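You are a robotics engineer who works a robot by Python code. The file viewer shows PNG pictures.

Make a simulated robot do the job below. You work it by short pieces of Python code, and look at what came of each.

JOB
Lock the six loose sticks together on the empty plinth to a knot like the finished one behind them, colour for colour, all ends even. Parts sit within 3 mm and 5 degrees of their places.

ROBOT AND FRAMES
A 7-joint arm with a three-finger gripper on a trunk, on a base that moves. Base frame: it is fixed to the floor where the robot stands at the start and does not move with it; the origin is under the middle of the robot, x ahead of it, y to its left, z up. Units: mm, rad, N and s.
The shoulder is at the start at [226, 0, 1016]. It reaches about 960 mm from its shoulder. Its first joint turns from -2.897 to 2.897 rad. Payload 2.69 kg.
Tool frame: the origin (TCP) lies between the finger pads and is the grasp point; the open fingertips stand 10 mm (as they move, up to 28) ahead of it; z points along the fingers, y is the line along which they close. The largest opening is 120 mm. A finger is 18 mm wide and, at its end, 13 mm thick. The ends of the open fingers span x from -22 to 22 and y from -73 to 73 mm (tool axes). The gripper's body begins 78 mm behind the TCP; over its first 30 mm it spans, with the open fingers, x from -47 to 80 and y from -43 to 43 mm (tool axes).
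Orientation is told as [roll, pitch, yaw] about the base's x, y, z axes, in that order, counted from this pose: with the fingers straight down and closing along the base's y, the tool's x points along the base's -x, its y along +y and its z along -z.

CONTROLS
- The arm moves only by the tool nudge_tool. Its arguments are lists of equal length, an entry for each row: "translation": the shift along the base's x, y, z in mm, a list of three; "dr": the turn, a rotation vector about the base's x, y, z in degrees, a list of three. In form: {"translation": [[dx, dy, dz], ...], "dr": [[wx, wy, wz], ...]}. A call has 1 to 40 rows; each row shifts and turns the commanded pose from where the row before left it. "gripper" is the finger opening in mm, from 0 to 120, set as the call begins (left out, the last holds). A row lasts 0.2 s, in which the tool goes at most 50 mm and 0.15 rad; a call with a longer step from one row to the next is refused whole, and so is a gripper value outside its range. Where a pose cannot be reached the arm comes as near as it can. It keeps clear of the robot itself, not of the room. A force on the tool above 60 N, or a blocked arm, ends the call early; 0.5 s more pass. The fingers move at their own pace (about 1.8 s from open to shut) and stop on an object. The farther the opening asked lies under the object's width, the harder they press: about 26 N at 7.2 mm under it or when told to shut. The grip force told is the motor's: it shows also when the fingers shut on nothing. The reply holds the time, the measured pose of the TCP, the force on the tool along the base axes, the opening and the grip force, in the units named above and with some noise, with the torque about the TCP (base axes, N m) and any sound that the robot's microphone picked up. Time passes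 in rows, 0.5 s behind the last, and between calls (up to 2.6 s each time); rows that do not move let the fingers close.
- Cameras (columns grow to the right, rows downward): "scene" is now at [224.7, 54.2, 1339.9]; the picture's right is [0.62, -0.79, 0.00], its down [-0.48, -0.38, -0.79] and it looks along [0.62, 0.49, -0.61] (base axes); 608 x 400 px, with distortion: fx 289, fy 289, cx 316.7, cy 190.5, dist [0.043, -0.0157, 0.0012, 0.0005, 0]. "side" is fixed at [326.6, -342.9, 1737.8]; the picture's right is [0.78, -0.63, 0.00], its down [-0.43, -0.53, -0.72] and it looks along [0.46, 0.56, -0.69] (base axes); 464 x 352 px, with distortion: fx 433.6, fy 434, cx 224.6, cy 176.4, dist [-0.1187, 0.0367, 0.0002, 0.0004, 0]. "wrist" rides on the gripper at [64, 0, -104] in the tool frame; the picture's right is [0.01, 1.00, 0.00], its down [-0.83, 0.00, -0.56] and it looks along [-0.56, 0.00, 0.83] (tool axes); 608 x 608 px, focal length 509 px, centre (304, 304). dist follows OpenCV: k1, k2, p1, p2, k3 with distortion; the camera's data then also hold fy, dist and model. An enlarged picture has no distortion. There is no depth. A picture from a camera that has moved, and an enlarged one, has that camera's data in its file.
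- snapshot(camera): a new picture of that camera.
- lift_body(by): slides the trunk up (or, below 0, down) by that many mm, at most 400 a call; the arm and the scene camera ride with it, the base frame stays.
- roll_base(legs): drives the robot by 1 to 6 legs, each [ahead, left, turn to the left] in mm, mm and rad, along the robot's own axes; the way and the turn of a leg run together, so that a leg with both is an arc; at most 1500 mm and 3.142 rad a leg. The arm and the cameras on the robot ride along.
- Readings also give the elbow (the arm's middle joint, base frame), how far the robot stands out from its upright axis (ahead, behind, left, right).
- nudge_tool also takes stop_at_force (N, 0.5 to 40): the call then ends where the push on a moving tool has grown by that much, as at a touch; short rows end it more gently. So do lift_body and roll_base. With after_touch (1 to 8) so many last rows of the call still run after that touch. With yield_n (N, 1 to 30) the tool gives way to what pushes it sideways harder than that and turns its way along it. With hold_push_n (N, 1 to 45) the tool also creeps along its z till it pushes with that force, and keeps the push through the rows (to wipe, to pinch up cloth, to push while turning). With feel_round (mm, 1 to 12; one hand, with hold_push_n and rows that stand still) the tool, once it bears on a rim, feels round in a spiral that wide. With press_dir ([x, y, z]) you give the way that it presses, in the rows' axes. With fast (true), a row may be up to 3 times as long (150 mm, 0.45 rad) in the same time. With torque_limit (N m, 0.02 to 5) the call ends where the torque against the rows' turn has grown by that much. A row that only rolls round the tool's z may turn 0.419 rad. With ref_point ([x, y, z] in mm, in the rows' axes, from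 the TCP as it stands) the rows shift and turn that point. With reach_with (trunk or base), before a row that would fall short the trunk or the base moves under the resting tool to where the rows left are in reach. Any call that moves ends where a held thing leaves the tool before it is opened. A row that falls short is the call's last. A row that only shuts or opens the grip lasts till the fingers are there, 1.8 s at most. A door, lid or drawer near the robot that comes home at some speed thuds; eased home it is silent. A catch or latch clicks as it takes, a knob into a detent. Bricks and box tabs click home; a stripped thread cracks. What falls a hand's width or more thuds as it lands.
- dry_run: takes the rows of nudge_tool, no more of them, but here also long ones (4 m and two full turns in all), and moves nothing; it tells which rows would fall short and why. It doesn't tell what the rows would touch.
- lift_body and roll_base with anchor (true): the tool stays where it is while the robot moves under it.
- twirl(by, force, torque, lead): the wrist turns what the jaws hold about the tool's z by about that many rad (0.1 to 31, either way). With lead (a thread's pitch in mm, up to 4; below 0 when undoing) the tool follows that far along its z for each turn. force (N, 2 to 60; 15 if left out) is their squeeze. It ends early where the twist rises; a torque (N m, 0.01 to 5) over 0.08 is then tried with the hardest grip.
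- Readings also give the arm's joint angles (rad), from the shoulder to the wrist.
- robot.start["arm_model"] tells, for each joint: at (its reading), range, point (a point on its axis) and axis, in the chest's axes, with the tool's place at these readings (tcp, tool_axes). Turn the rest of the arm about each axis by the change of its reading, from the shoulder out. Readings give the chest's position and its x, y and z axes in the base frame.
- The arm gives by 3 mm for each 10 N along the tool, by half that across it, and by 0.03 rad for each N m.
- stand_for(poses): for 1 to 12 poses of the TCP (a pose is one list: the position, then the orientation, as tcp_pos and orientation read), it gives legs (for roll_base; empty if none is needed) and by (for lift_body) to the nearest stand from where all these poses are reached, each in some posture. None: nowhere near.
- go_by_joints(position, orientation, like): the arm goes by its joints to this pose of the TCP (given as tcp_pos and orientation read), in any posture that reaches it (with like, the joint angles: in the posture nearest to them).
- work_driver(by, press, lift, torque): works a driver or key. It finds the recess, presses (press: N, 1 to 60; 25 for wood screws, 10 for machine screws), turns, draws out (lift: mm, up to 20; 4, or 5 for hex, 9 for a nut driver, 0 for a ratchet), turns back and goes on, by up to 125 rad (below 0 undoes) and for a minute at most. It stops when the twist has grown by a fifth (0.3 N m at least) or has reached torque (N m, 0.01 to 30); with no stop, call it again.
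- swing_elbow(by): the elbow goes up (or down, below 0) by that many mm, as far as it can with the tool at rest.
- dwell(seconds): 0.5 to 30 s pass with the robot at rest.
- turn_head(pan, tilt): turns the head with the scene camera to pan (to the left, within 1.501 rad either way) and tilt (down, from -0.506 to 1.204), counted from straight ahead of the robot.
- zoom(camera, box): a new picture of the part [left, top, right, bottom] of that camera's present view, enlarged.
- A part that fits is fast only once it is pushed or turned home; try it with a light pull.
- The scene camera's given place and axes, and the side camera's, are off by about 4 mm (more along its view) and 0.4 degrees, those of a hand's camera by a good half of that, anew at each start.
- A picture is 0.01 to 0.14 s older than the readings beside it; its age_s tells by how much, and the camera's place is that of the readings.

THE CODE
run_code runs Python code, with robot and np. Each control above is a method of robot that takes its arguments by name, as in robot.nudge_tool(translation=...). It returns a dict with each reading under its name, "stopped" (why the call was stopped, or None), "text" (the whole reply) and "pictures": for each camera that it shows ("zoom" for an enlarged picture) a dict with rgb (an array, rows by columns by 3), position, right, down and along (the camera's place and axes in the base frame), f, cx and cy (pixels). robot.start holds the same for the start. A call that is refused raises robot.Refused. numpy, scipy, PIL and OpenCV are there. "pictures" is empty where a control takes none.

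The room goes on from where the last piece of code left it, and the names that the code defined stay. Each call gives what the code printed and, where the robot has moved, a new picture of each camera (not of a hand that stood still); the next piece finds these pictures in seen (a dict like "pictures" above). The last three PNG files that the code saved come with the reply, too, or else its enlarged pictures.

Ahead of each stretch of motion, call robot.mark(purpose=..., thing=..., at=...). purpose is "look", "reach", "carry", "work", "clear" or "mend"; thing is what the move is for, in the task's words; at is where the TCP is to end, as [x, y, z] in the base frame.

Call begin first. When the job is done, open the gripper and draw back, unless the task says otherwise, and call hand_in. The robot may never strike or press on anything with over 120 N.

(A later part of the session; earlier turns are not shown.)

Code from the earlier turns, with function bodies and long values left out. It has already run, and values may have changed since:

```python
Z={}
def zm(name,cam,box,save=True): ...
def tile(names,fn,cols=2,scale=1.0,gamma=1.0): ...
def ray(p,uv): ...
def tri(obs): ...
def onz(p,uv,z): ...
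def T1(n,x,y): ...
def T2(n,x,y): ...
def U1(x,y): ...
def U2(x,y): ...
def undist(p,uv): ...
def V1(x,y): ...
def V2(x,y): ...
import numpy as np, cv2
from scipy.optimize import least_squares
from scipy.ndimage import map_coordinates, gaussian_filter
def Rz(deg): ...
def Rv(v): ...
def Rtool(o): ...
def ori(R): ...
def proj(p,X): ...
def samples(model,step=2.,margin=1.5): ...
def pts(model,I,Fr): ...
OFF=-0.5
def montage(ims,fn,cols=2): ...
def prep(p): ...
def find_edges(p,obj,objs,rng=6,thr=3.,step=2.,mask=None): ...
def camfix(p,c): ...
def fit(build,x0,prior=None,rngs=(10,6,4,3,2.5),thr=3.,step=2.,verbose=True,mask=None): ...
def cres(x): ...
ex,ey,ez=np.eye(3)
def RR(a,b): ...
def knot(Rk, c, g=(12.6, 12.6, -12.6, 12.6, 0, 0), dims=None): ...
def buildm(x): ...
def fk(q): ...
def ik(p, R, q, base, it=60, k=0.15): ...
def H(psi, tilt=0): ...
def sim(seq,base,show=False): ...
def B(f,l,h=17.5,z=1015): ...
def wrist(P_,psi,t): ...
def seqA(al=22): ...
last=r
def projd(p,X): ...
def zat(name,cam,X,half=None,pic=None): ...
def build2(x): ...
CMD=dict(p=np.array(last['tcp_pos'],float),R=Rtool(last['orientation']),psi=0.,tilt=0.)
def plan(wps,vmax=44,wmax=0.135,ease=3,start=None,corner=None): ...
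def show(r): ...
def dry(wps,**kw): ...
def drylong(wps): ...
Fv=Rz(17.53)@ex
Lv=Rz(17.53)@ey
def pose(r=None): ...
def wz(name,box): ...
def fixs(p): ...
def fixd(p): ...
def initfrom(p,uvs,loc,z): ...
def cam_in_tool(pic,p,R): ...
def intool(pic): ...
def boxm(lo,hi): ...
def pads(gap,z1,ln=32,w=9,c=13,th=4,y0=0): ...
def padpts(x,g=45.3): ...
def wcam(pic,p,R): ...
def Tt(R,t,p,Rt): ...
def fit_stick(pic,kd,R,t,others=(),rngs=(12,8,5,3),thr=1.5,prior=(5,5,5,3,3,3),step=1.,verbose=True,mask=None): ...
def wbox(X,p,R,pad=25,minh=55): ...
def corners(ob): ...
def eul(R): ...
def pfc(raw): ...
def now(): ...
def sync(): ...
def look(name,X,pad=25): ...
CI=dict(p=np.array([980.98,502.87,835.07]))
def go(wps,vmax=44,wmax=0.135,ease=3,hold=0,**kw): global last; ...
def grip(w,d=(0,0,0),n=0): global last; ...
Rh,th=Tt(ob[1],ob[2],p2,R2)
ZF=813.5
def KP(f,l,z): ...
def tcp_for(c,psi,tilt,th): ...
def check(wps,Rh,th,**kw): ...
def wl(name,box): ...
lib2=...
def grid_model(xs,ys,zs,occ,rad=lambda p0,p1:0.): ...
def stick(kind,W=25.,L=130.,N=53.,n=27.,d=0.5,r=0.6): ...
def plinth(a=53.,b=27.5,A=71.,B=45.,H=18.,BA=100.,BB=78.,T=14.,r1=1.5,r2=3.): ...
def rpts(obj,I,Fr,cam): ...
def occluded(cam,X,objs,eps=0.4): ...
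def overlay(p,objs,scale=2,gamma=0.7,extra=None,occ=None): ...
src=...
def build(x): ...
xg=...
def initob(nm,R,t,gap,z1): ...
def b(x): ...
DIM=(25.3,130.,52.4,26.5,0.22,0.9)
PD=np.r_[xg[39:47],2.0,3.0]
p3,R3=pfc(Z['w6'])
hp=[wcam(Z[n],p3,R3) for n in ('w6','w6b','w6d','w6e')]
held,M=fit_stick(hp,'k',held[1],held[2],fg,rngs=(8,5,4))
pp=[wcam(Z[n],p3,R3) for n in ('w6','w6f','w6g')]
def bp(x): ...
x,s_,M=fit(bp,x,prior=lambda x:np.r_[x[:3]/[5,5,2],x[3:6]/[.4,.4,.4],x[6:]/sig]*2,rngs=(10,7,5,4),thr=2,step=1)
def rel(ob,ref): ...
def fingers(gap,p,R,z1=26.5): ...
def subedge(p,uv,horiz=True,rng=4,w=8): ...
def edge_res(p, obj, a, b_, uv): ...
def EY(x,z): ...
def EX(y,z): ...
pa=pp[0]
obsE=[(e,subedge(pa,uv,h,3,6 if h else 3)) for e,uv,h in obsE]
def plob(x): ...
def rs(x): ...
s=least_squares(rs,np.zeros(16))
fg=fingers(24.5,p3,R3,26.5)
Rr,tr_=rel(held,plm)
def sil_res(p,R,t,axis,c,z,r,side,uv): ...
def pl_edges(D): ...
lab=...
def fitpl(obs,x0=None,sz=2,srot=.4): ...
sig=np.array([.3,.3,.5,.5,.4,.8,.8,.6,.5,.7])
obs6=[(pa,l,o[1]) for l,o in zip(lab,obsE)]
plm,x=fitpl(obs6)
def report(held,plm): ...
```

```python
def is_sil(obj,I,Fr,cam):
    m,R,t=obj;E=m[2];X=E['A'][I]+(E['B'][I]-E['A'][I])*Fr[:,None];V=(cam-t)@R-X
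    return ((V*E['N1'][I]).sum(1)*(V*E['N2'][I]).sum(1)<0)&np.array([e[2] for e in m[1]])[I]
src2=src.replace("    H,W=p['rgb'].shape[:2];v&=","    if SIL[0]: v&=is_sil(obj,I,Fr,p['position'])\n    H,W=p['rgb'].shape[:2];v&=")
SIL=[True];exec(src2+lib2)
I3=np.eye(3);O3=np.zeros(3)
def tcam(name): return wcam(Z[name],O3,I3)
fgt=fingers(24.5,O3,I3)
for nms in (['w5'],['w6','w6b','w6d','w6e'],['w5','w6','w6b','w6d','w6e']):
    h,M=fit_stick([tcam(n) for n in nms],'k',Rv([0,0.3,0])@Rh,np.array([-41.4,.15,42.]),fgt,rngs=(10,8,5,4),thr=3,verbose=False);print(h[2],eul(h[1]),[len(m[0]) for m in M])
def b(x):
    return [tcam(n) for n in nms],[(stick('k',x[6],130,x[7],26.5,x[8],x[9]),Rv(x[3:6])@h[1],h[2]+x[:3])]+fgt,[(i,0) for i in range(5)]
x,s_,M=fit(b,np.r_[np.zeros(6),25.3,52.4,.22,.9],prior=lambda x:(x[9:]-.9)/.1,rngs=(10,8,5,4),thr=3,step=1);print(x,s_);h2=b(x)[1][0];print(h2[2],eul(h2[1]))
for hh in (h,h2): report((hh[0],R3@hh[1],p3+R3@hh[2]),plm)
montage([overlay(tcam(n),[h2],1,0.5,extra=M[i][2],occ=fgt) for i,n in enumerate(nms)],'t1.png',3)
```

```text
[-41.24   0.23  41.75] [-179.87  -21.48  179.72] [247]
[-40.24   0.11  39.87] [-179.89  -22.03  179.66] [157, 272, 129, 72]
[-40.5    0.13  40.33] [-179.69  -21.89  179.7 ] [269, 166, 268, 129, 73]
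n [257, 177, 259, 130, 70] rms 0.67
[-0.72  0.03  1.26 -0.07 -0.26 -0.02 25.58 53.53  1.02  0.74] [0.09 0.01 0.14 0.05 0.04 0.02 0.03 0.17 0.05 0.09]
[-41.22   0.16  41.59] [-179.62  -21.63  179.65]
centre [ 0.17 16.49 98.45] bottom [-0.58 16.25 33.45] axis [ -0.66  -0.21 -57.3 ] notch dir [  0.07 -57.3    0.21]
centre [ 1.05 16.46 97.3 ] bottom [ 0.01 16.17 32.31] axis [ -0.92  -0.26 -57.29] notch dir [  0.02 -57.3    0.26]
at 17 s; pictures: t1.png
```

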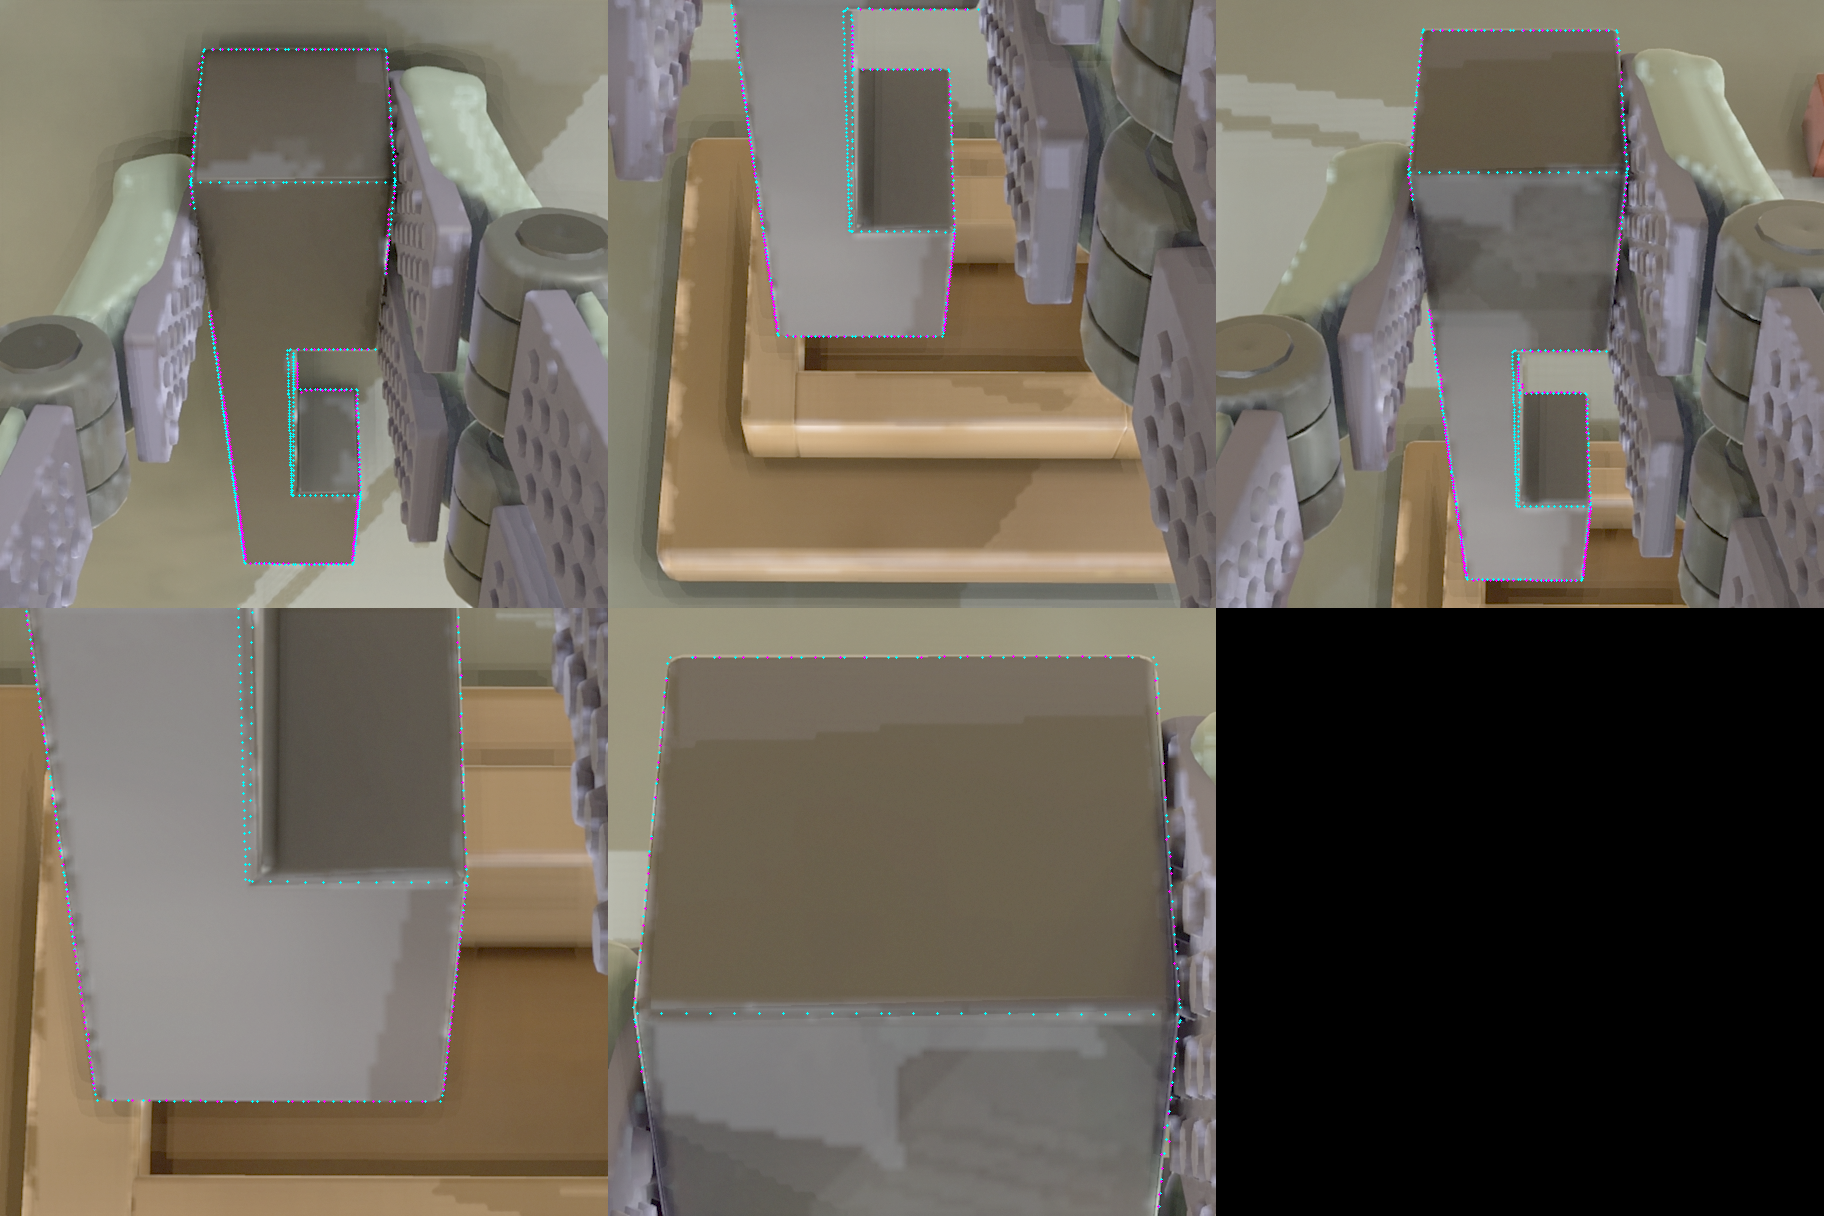

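View /workdir/runs/start0/t1.png

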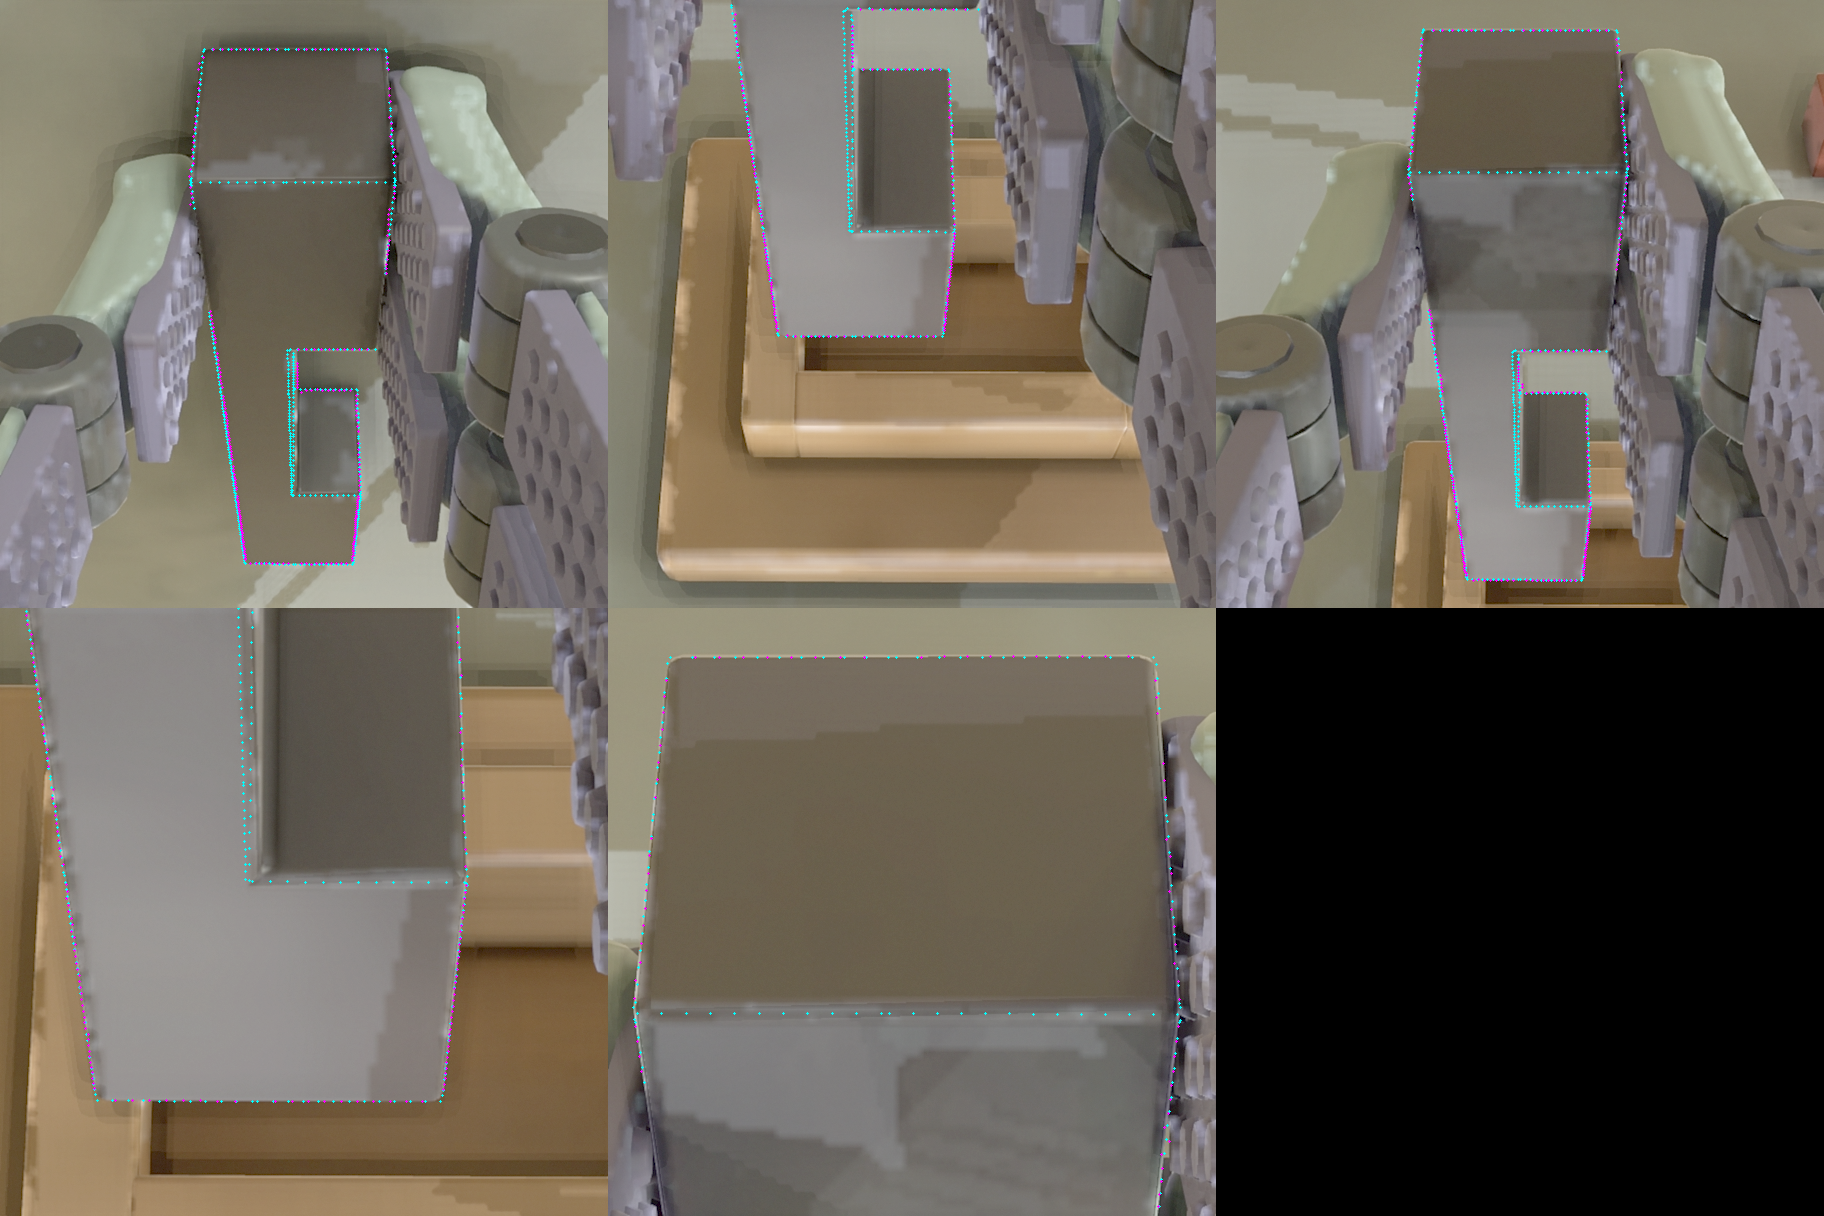

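```python
def adj(dt,rot=(0,0,0),pivot=None,n=4,hold=0,pre=None,**kw):
    """shift (F,L,z) and turn (deg about F,L,z) about a world pivot"""
    global last
    Bk=np.stack([Fv,Lv,ez],1);dt=Bk@np.array(dt,float);w=Bk@np.array(rot,float);p=now()[0]
    if pivot is not None: dt=dt+(Rv(w)-np.eye(3))@(p-pivot)
    ww=np.minimum(1,np.minimum(np.arange(1,n+1),np.arange(n,0,-1))/2.);ww/=ww.sum()
    r=robot.nudge_tool(translation=[(dt*k).tolist() for k in ww]+[[0,0,0]]*hold,dr=[(w*k).tolist() for k in ww]+[[0,0,0]]*hold,**kw);last=r
    CMD['p']=CMD['p']+dt;CMD['R']=Rv(w)@CMD['R'];CI['p']=CI['p']+dt;show(r)
    if r['stopped']: CMD['p']=np.array(r['tcp_pos'],float);CMD['R']=Rtool(r['orientation']);CI['p']=CMD['p'].copy()
    return r
Hh=(stick('k',*DIM),Rv([0,-0.1,0])@h[1],(h[2]+h2[2])/2)
robot.mark(purpose='carry',thing='first black stick',at=(CMD['p']-[0,0,33]).round(1).tolist())
bot=p3+R3@(Hh[2]+65*Hh[1][:,0])
r=adj((0.3,-3.4,-11),(0.15,-0.55,0),bot,n=4,hold=1)
```

```text
t 18.1 stopped None tcp [761.  383.7 954. ] off cmd [ 2.    0.6  -0.84] [ 0.25  0.4  -0.  ] F [-1.1, -0.7, -1.6] M [0.0, 0.01, -0.01] gap 25.9 26.1 q [0.204, 1.96, -1.587, 2.545, 0.723, -1.812, -1.089] elbow [755.5, 39.2, 1151.1] chest [321.6, 71.7, 1015.2]
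["joints allow a turn about the tool's z of: [4.363, -1.92]"]
at 18 s; pictures: scene, wrist, side
```

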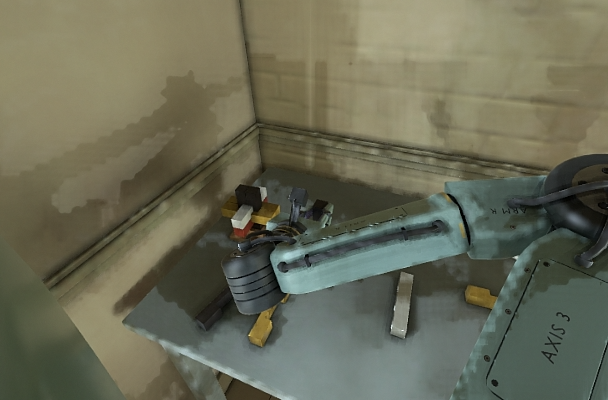

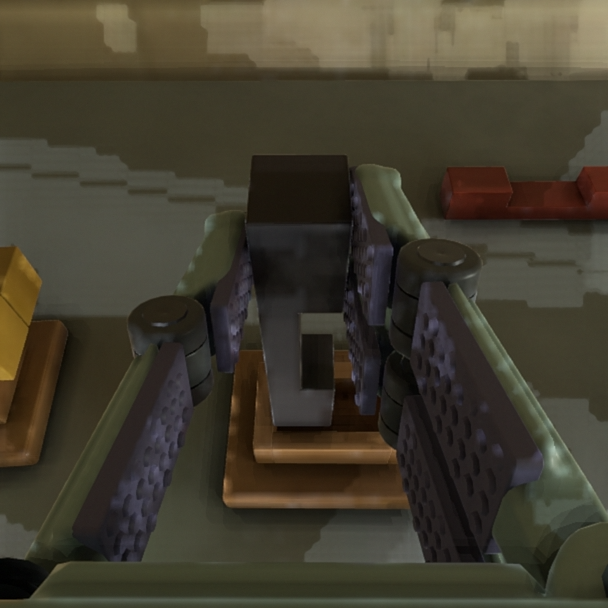

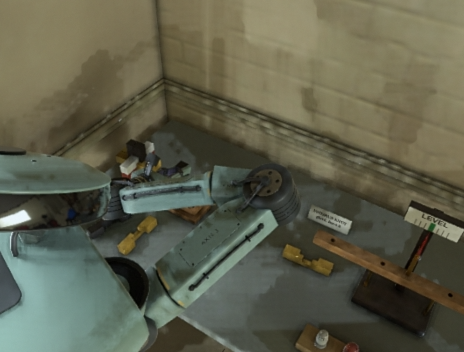

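```python
def auto_obs(p,plm,D,occ,labels=None,rng=3):
    """pick sharp outline points of the plinth near their predicted places"""
    E=pl_edges(D);out=[];a,b_,A,B,Hh_,BA,BB,T,r1,r2=D
    span=dict(base_far=BA/2-6,base_near=BA/2-6,out_far=A/2-4,floor_far=a/2-4,in_near=a/2-4,foot_near=A/2-4,floor_left=b_/2-2,out_left=B/2-4,base_left=BB/2-6,floor_right=b_/2-2,out_right=B/2-4,base_right=BB/2-6)
    o=plm[1].T@(p['position']-plm[2])
    for l,(ax,c,z,r,side) in E.items():
        if labels and l not in labels: continue
        d=np.array([c-o[ax],z-o[2]]);d/=np.linalg.norm(d);n=np.array([-d[1],d[0]]);n*=np.sign(n[0]);q=np.array([c,z])+side*r*n
        ss=np.linspace(-span[l],span[l],25);X=np.zeros((25,3));X[:,ax]=q[0];X[:,1-ax]=ss;X[:,2]=q[1];Xw=X@plm[1].T+plm[2]
        vis=np.ones(25,bool)
        for dd in ([0,0,0],[1.5,0,0],[-1.5,0,0],[0,1.5,0],[0,-1.5,0]): vis&=~occluded(p['position'],Xw+plm[1]@np.array(dd,float),occ)
        vis&=~occluded(p['position'],Xw+[0,0,2.5],[plm])
        u=proj(p,Xw);vis&=(u>14).all(1)&(u<594).all(1);ix=np.nonzero(vis)[0]
        if len(ix)==0: continue
        for i in sorted(set([ix[0],ix[len(ix)//2],ix[-1]])): out.append((p,l,subedge(p,u[i],ax==0,rng,5 if ax==0 else 2)))
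    return out
PD=PD+x_pl[6:] if False else PD
plm6,x6=fitpl(obs6)
pa7=wl('w7',[215,310,425,520]);p4,R4=pfc(Z['w7']);print(p4-p3)
held=(Hh[0],R4@Hh[1],p4+R4@Hh[2]);fg=fingers(24.5,p4,R4)
montage([overlay(pa7,[plm6,held],2,0.55,occ=fg)],'t1.png',1)
```

```text
x [-2.32 -1.57  2.22  0.11  0.13 -0.25 -0.06 -0.44 -0.21 -0.24  0.1   0.93  2.11  0.13 -0.64 -1.26] 
res [-0.19 -0.54  0.06  0.98  0.04 -0.4   0.14 -0.33  0.15  0.09  0.16  0.1   0.1  -0.49  0.13] 
sd [0.41 0.26 1.24 0.29 0.28 0.1  0.26 0.24 0.33 0.32 0.36 0.4  0.48 0.57 0.36 0.6 ]
[  0.83  -3.56 -11.67]
at 18 s; pictures: t1.png
```

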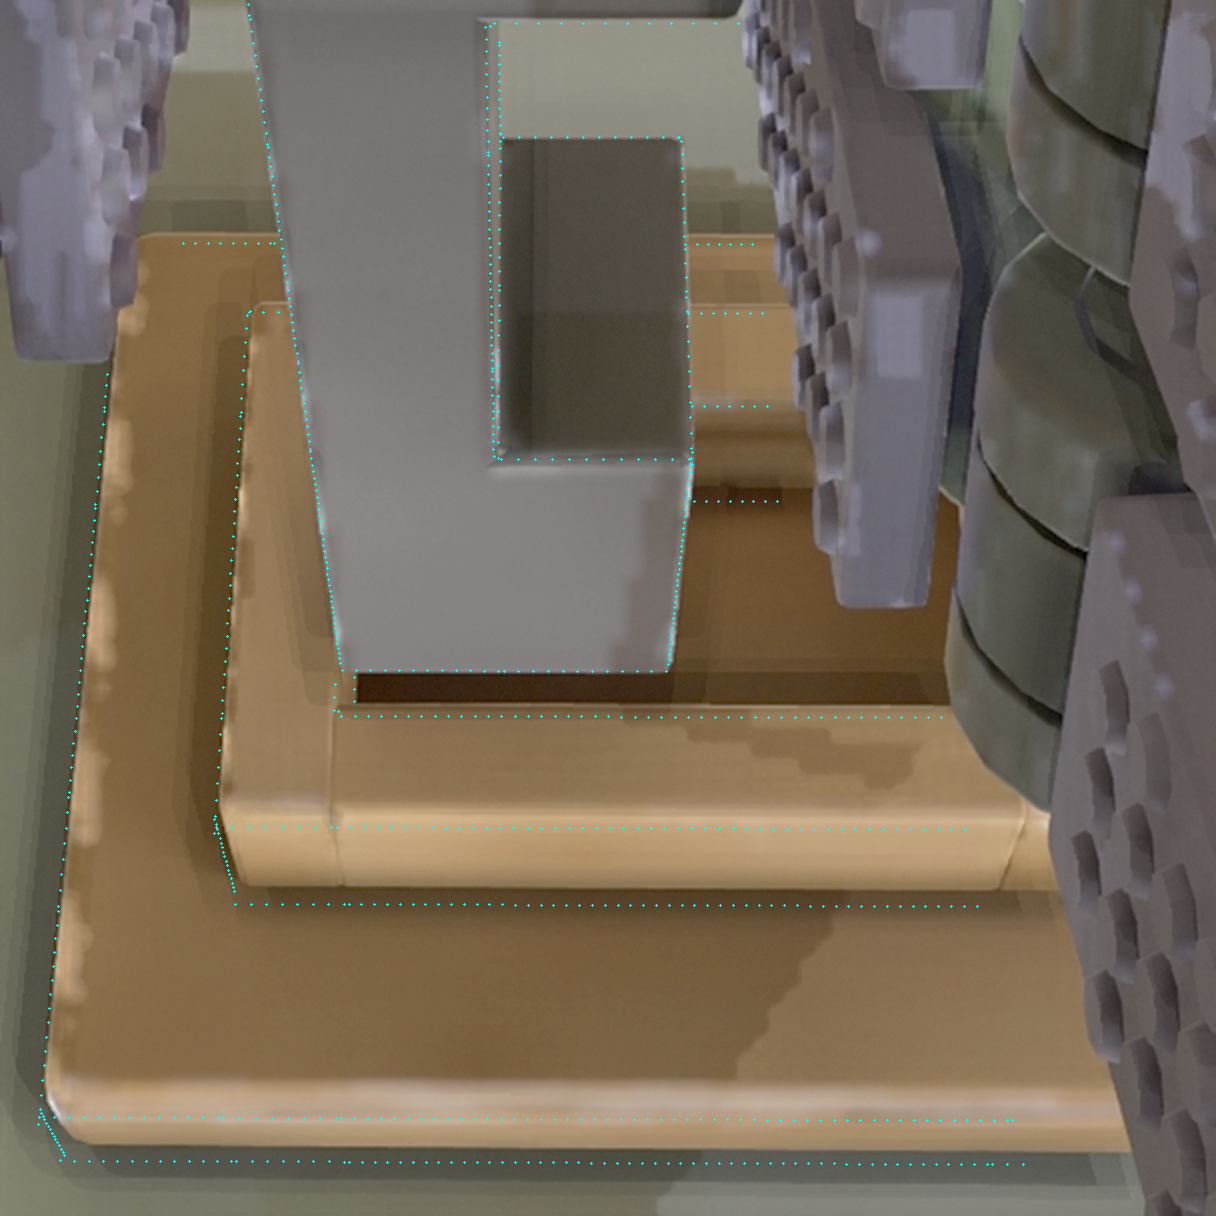

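```python
PD6=PD+x6[6:]
pl0=(plm6[0],plm6[1],plm6[2]+0.95*Fv)
obs7=auto_obs(pa7,pl0,PD6,[held]+fg,rng=4);print([(l,np.round(u,1)) for _,l,u in obs7])
plm7,x7=fitpl(obs7);report(held,plm7)
montage([overlay(pa7,[plm7,held],1,0.55,occ=fg,extra=[o[2] for o in obs7])],'t1.png',1)
```

```text
[('base_far', array([365.2, 116.8])), ('base_far', array([130.9, 116.3])), ('base_far', array([111.4, 116. ])), ('base_near', array([490.3, 575.3])), ('base_near', array([267. , 574.1])), ('base_near', array([ 66.4, 572.4])), ('out_far', array([362.8, 151.5])), ('floor_far', array([382.3, 243.6])), ('floor_far', array([371.7, 243.6])), ('floor_far', array([361.2, 239.2])), ('in_near', array([455.6, 352.5])), ('in_near', array([325.5, 351.8])), ('in_near', array([195.5, 351.6])), ('foot_near', array([480.1, 445.1])), ('foot_near', array([302.4, 444.2])), ('foot_near', array([141.2, 443. ])), ('floor_left', array([178.2, 353.8])), ('floor_left', array([178.3, 348.6])), ('out_left', array([110.5, 386.1])), ('out_left', array([117.8, 274.8])), ('out_left', array([124.6, 172.8])), ('base_left', array([ 24.5, 517.7])), ('base_left', array([ 40.7, 349.3])), ('base_left', array([ 54.9, 200.8]))]
x [-1.25 -1.56  2.43  0.08  0.14 -0.42 -0.08 -0.43 -0.11 -0.07 -0.02  0.85  1.97  0.09 -0.49 -1.32] 
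res [-0.62  0.04 -0.17 -0.11  0.36 -0.11  0.83  2.03  2.07 -3.98 -0.6  -0.53  0.09  0.1   0.38  0.2   0.19  0.03 -0.04 -0.02  0.17 -0.46 -0.09  0.23] 
sd [0.42 0.27 1.18 0.27 0.27 0.1  0.26 0.24 0.31 0.32 0.35 0.38 0.49 0.56 0.33 0.58]
centre [ 0.18 13.38 86.39] bottom [ 0.44 13.55 21.39] axis [  0.23   0.15 -57.3 ] notch dir [  0.24 -57.3   -0.15]
at 18 s; pictures: t1.png
```

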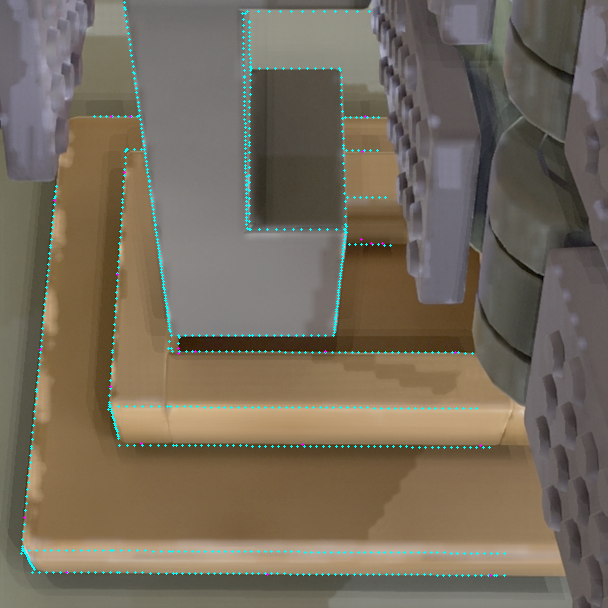

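```python
def rows_k(lst,rot=None,**kw):
    """rows given in (F,L,z)"""
    global last
    Bk=np.stack([Fv,Lv,ez],1);tr=np.array(lst,float)@Bk.T;dr=np.zeros_like(tr) if rot is None else np.array(rot,float)@Bk.T
    r=robot.nudge_tool(translation=tr.tolist(),dr=dr.tolist(),**kw);last=r
    CMD['p']=CMD['p']+tr.sum(0);CMD['R']=Rv(dr.sum(0))@CMD['R'];CI['p']=CI['p']+tr.sum(0);show(r)
    if r['stopped']: CMD['p']=np.array(r['tcp_pos'],float);CMD['R']=Rtool(r['orientation']);CI['p']=CMD['p'].copy()
    return r
print(robot.dry_run(translation=[[0,0,-12],[0,0,-12]],dr=[[0,0,0]]*2)['text'])
robot.mark(purpose='carry',thing='first black stick',at=(CMD['p']-[0,0,21]).round(1).tolist())
r=rows_k([(-0.45,-0.9,-0.5),(0,0,-1),(0,0,-1.5),(0,0,-2),(0,0,-2.5),(0,0,-3),(0,0,-3),(0,0,-3),(0,0,-2),(0,0,-1.5),(0,0,-1),(0,0,-1),(0,0,-1)],stop_at_force=4)
```

```text
every row is in reach
t 21.0 stopped None tcp [759.3 382.  931.4] off cmd [ 0.46 -0.11 -0.44] [0.23 0.03 0.08] F [1.4, 0.1, 0.4] M [0.07, -0.26, 0.0] gap 25.9 25.9 q [0.175, 1.936, -1.674, 2.552, 0.654, -1.827, -1.047] elbow [761.8, 46.9, 1139.9] chest [321.6, 71.7, 1015.2]
["joints allow a turn about the tool's z of: [4.363, -2.094]"]
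at 21 s; pictures: scene, wrist, side
```

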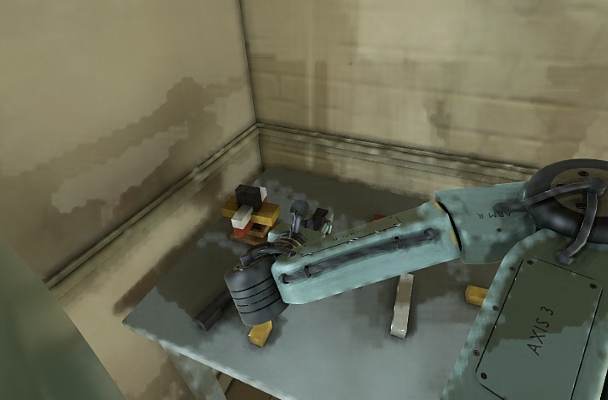

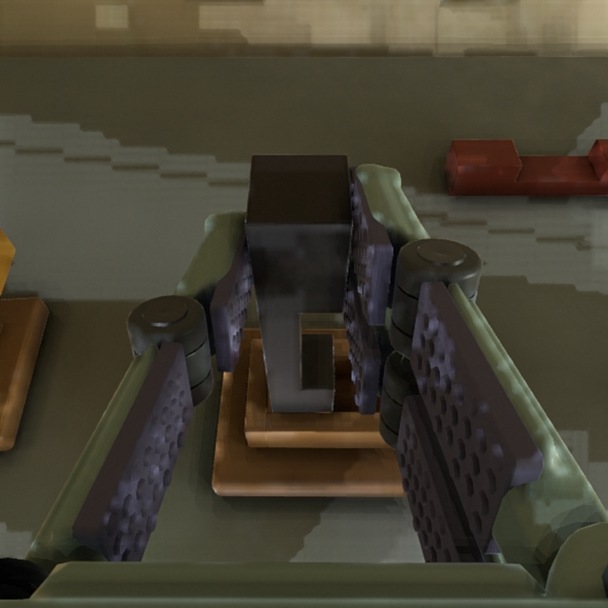

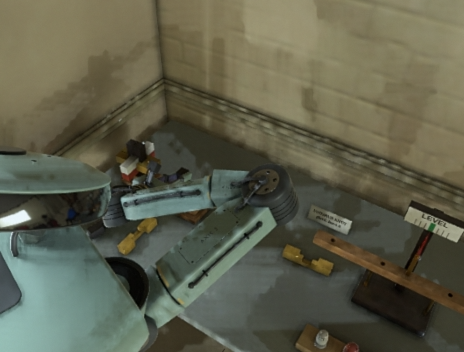

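```python
def meas_pl(name,box,Hh,gap,prev,dguess=None,others=(),refit=True):
    pa=wl(name,box);p,R=pfc(Z[name]);held=(Hh[0],R@Hh[1],p+R@Hh[2]);fg=fingers(gap,p,R)+list(others)
    # coarse search of the plinth's image shift
    g=prep(pa);best=None
    m,Rp,tp=prev;I,Fr=samples(m,2);X,_=pts(m,I,Fr);v=~occluded(pa['position'],X@Rp.T+tp,[prev,held]+fg)&is_sil(prev,I,Fr,pa['position'])
    Xr=rpts(prev,I[v],Fr[v],pa['position']);G=np.sqrt(sum(np.hypot(*np.gradient(c))**2 for c in g))
    for df in np.arange(-4,4.1,.2):
        for dl in np.arange(-3,3.1,.2):
            u=proj(pa,Xr+df*Fv+dl*Lv)+OFF;sc_=np.minimum(map_coordinates(G,[u[:,1],u[:,0]],order=1),25).sum()
            if best is None or sc_>best[0]: best=(sc_,df,dl)
    pl=(m,Rp,tp+best[1]*Fv+best[2]*Lv);print('coarse',best[1:])
    for rng in (4,2.5):
        obs=auto_obs(pa,pl,PD6,[held]+fg,rng=rng)
        def ob(x): return (m,Rv(x[3:6])@Rz(17.2),tp+x[:3])
        E=pl_edges(PD6)
        s=least_squares(lambda x:np.r_[[sil_res(q,ob(x)[1],ob(x)[2],*E[l],uv)/.6 for q,l,uv in obs],x[:3]/[5,5,2],x[3:6]/[.25,.25,.5]],np.zeros(6),loss='soft_l1');pl=ob(s.x)
    print('plinth',pl[2],eul(pl[1]),'n',len(obs),'rms',np.sqrt(np.mean(s.fun[:len(obs)]**2)).round(2));report(held,pl)
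    montage([overlay(pa,[pl,held],2,0.55,occ=fg,extra=[o[2] for o in obs])],'t1.png',1)
    return pl,held,pa
plm8,held,pa=meas_pl('w8',[205,300,415,510],Hh,24.5,plm7)
```

```text
coarse (np.float64(-0.7999999999999972), np.float64(0.20000000000000284))
plinth [783.95 380.22 815.07] [ 0.07 -0.09 17.14] n 18 rms 0.34
centre [-0.01 11.84 64.5 ] bottom [ 0.33 11.99 -0.5 ] axis [  0.3    0.14 -57.3 ] notch dir [  0.23 -57.3   -0.14]
at 21 s; pictures: t1.png
```

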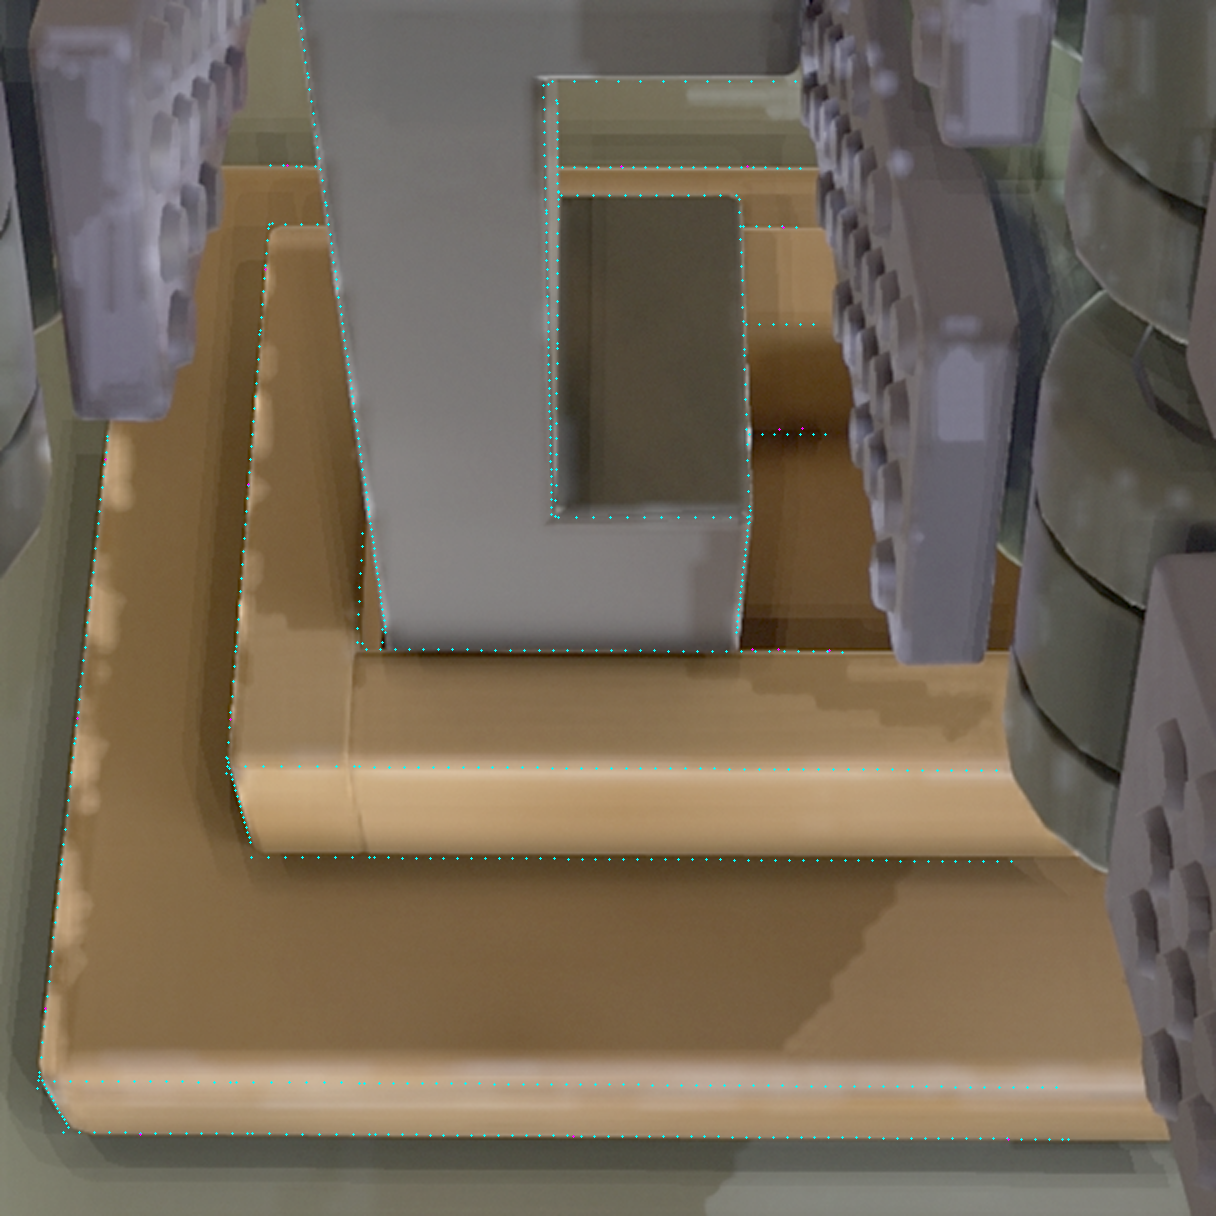

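```python
r=rows_k([(0.25,0.7,0),(0.2,0.7,0),(0,0,-0.6),(0,0,-0.6),(0,0,-0.6),(0,0,-0.6),(0,0,0),(0,0,0),(0,0,0)],stop_at_force=3)
plm8,held,pa=meas_pl('w9',[205,300,415,510],Hh,24.5,plm8)
```

```text
t 22.6 stopped stopped in row 6: the force on the tool changed by as much as was asked; the commanded pose now lies on the row's line, as far along as the tool got tcp [760.1 383.3 931.6] off cmd [ 1.25 -0.28  2.16] [ 0.01  0.33 -0.01] F [1.2, -0.3, 0.8] M [-0.02, -0.09, 0.01] gap 25.9 26.2 q [0.175, 1.936, -1.67, 2.548, 0.66, -1.824, -1.052] elbow [761.8, 46.9, 1139.9] chest [321.5, 71.6, 1015.2]
["joints allow a turn about the tool's z of: [4.363, -2.094]", "stopped in row 6: the force on the tool changed by as much as was asked; the commanded pose now lies on the row's line, as far along as the tool got"]
coarse (np.float64(0.20000000000000373), np.float64(1.400000000000004))
plinth [783.78 381.6  814.62] [ 0.14 -0.01 17.11] n 17 rms 0.51
centre [ 0.12 12.58 63.81] bottom [ 0.21 12.58 -1.19] axis [  0.08  -0.   -57.3 ] notch dir [  0.33 -57.3    0.  ]
at 23 s; pictures: scene, wrist, side, t1.png
```

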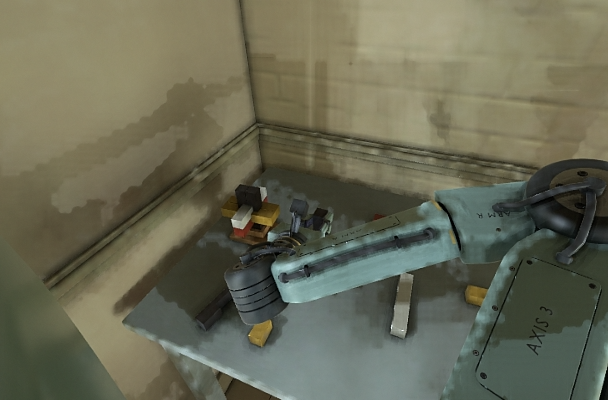

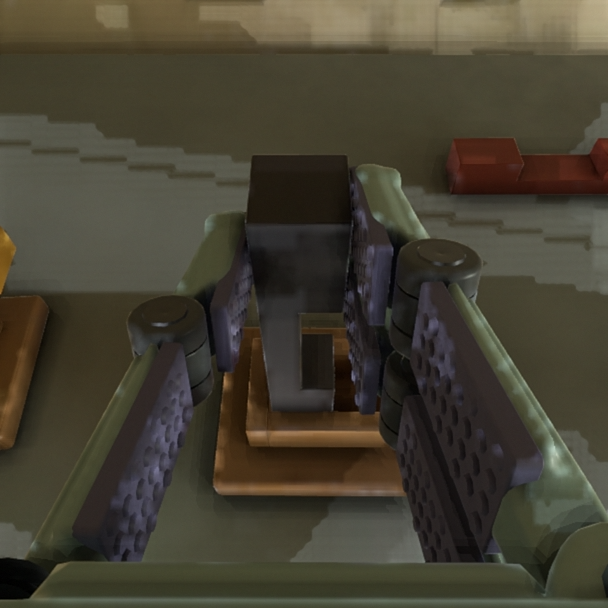

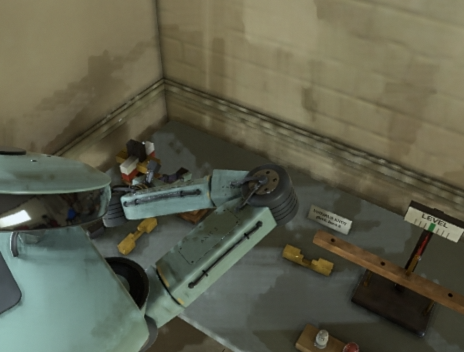

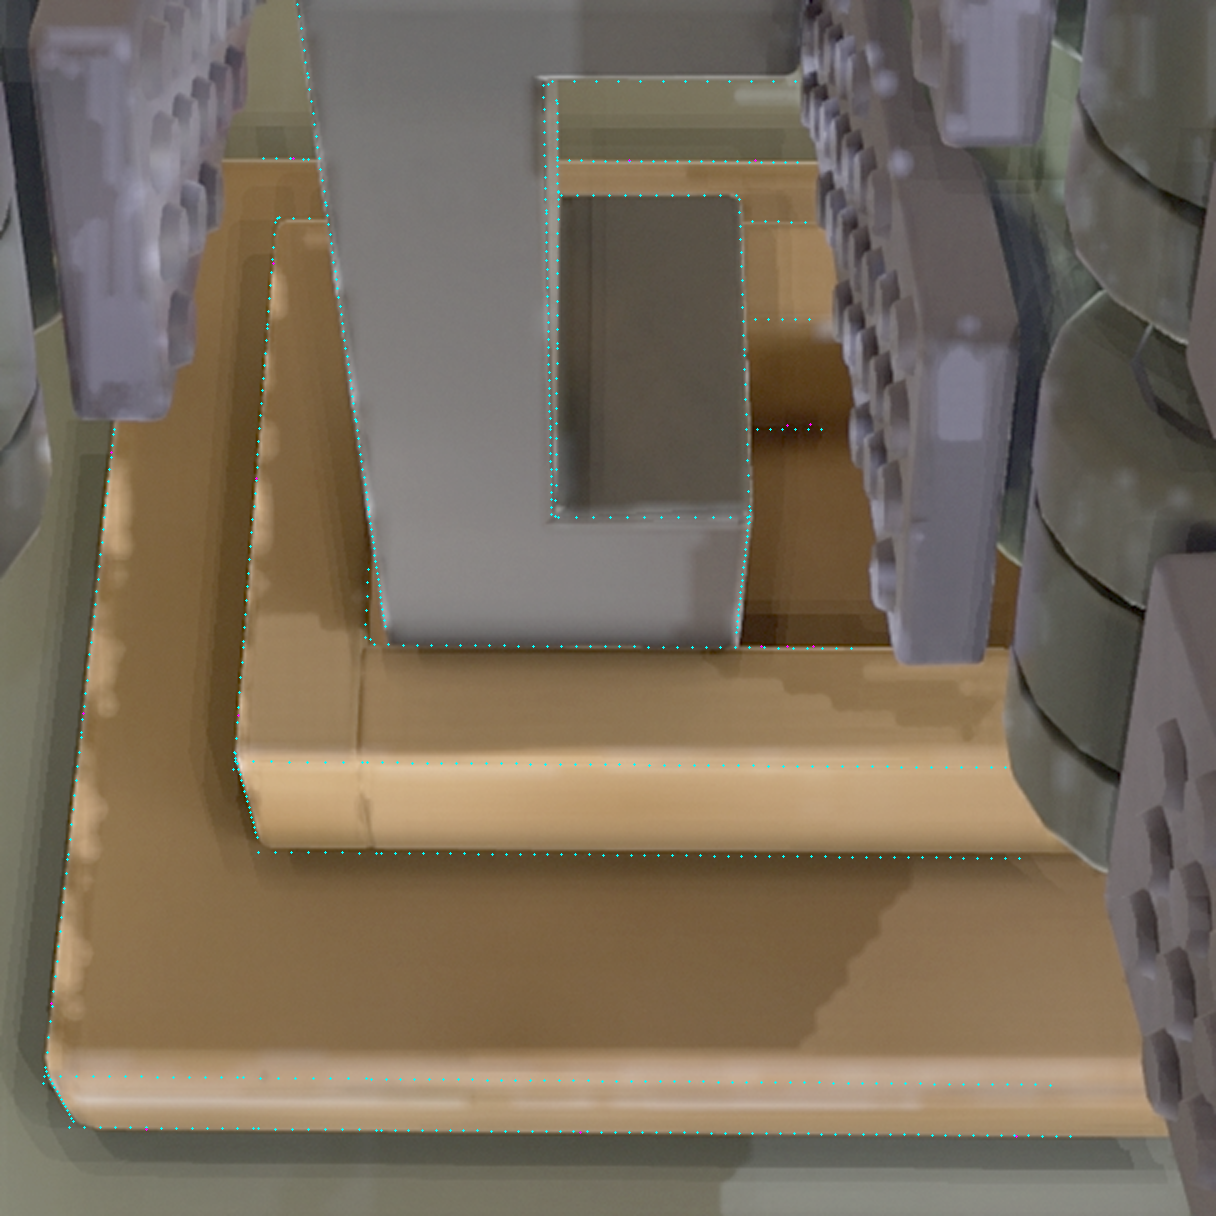

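```python
r=rows_k([(0.1,0.45,0.3),(0.1,0.45,0),(0,0.45,0),(0,0,0),(0,0,0),(0,0,0)],stop_at_force=3)
plm8,held,pa=meas_pl('w10',[205,300,415,510],Hh,24.5,plm8)
```

```text
t 24.0 stopped None tcp [759.3 384.9 931.8] off cmd [-0.58  0.25 -0.1 ] [-0.03 -0.13  0.01] F [1.4, -2.0, -0.1] M [-0.08, -0.19, -0.05] gap 25.9 25.7 q [0.166, 1.936, -1.672, 2.545, 0.661, -1.829, -1.052] elbow [759.1, 49.0, 1137.6] chest [321.6, 71.6, 1015.2]
['mean force: [1.32, -0.32, 0.08]', "joints allow a turn about the tool's z of: [4.363, -2.094]"]
coarse (np.float64(-1.1999999999999975), np.float64(-0.5999999999999979))
plinth [782.67 380.59 814.94] [ 0.04  0.09 17.19] n 18 rms 0.83
centre [ 0.1  13.79 63.71] bottom [ 0.21 13.66 -1.29] axis [  0.1   -0.11 -57.3 ] notch dir [  0.15 -57.3    0.11]
at 24 s; pictures: scene, wrist, side, t1.png
```

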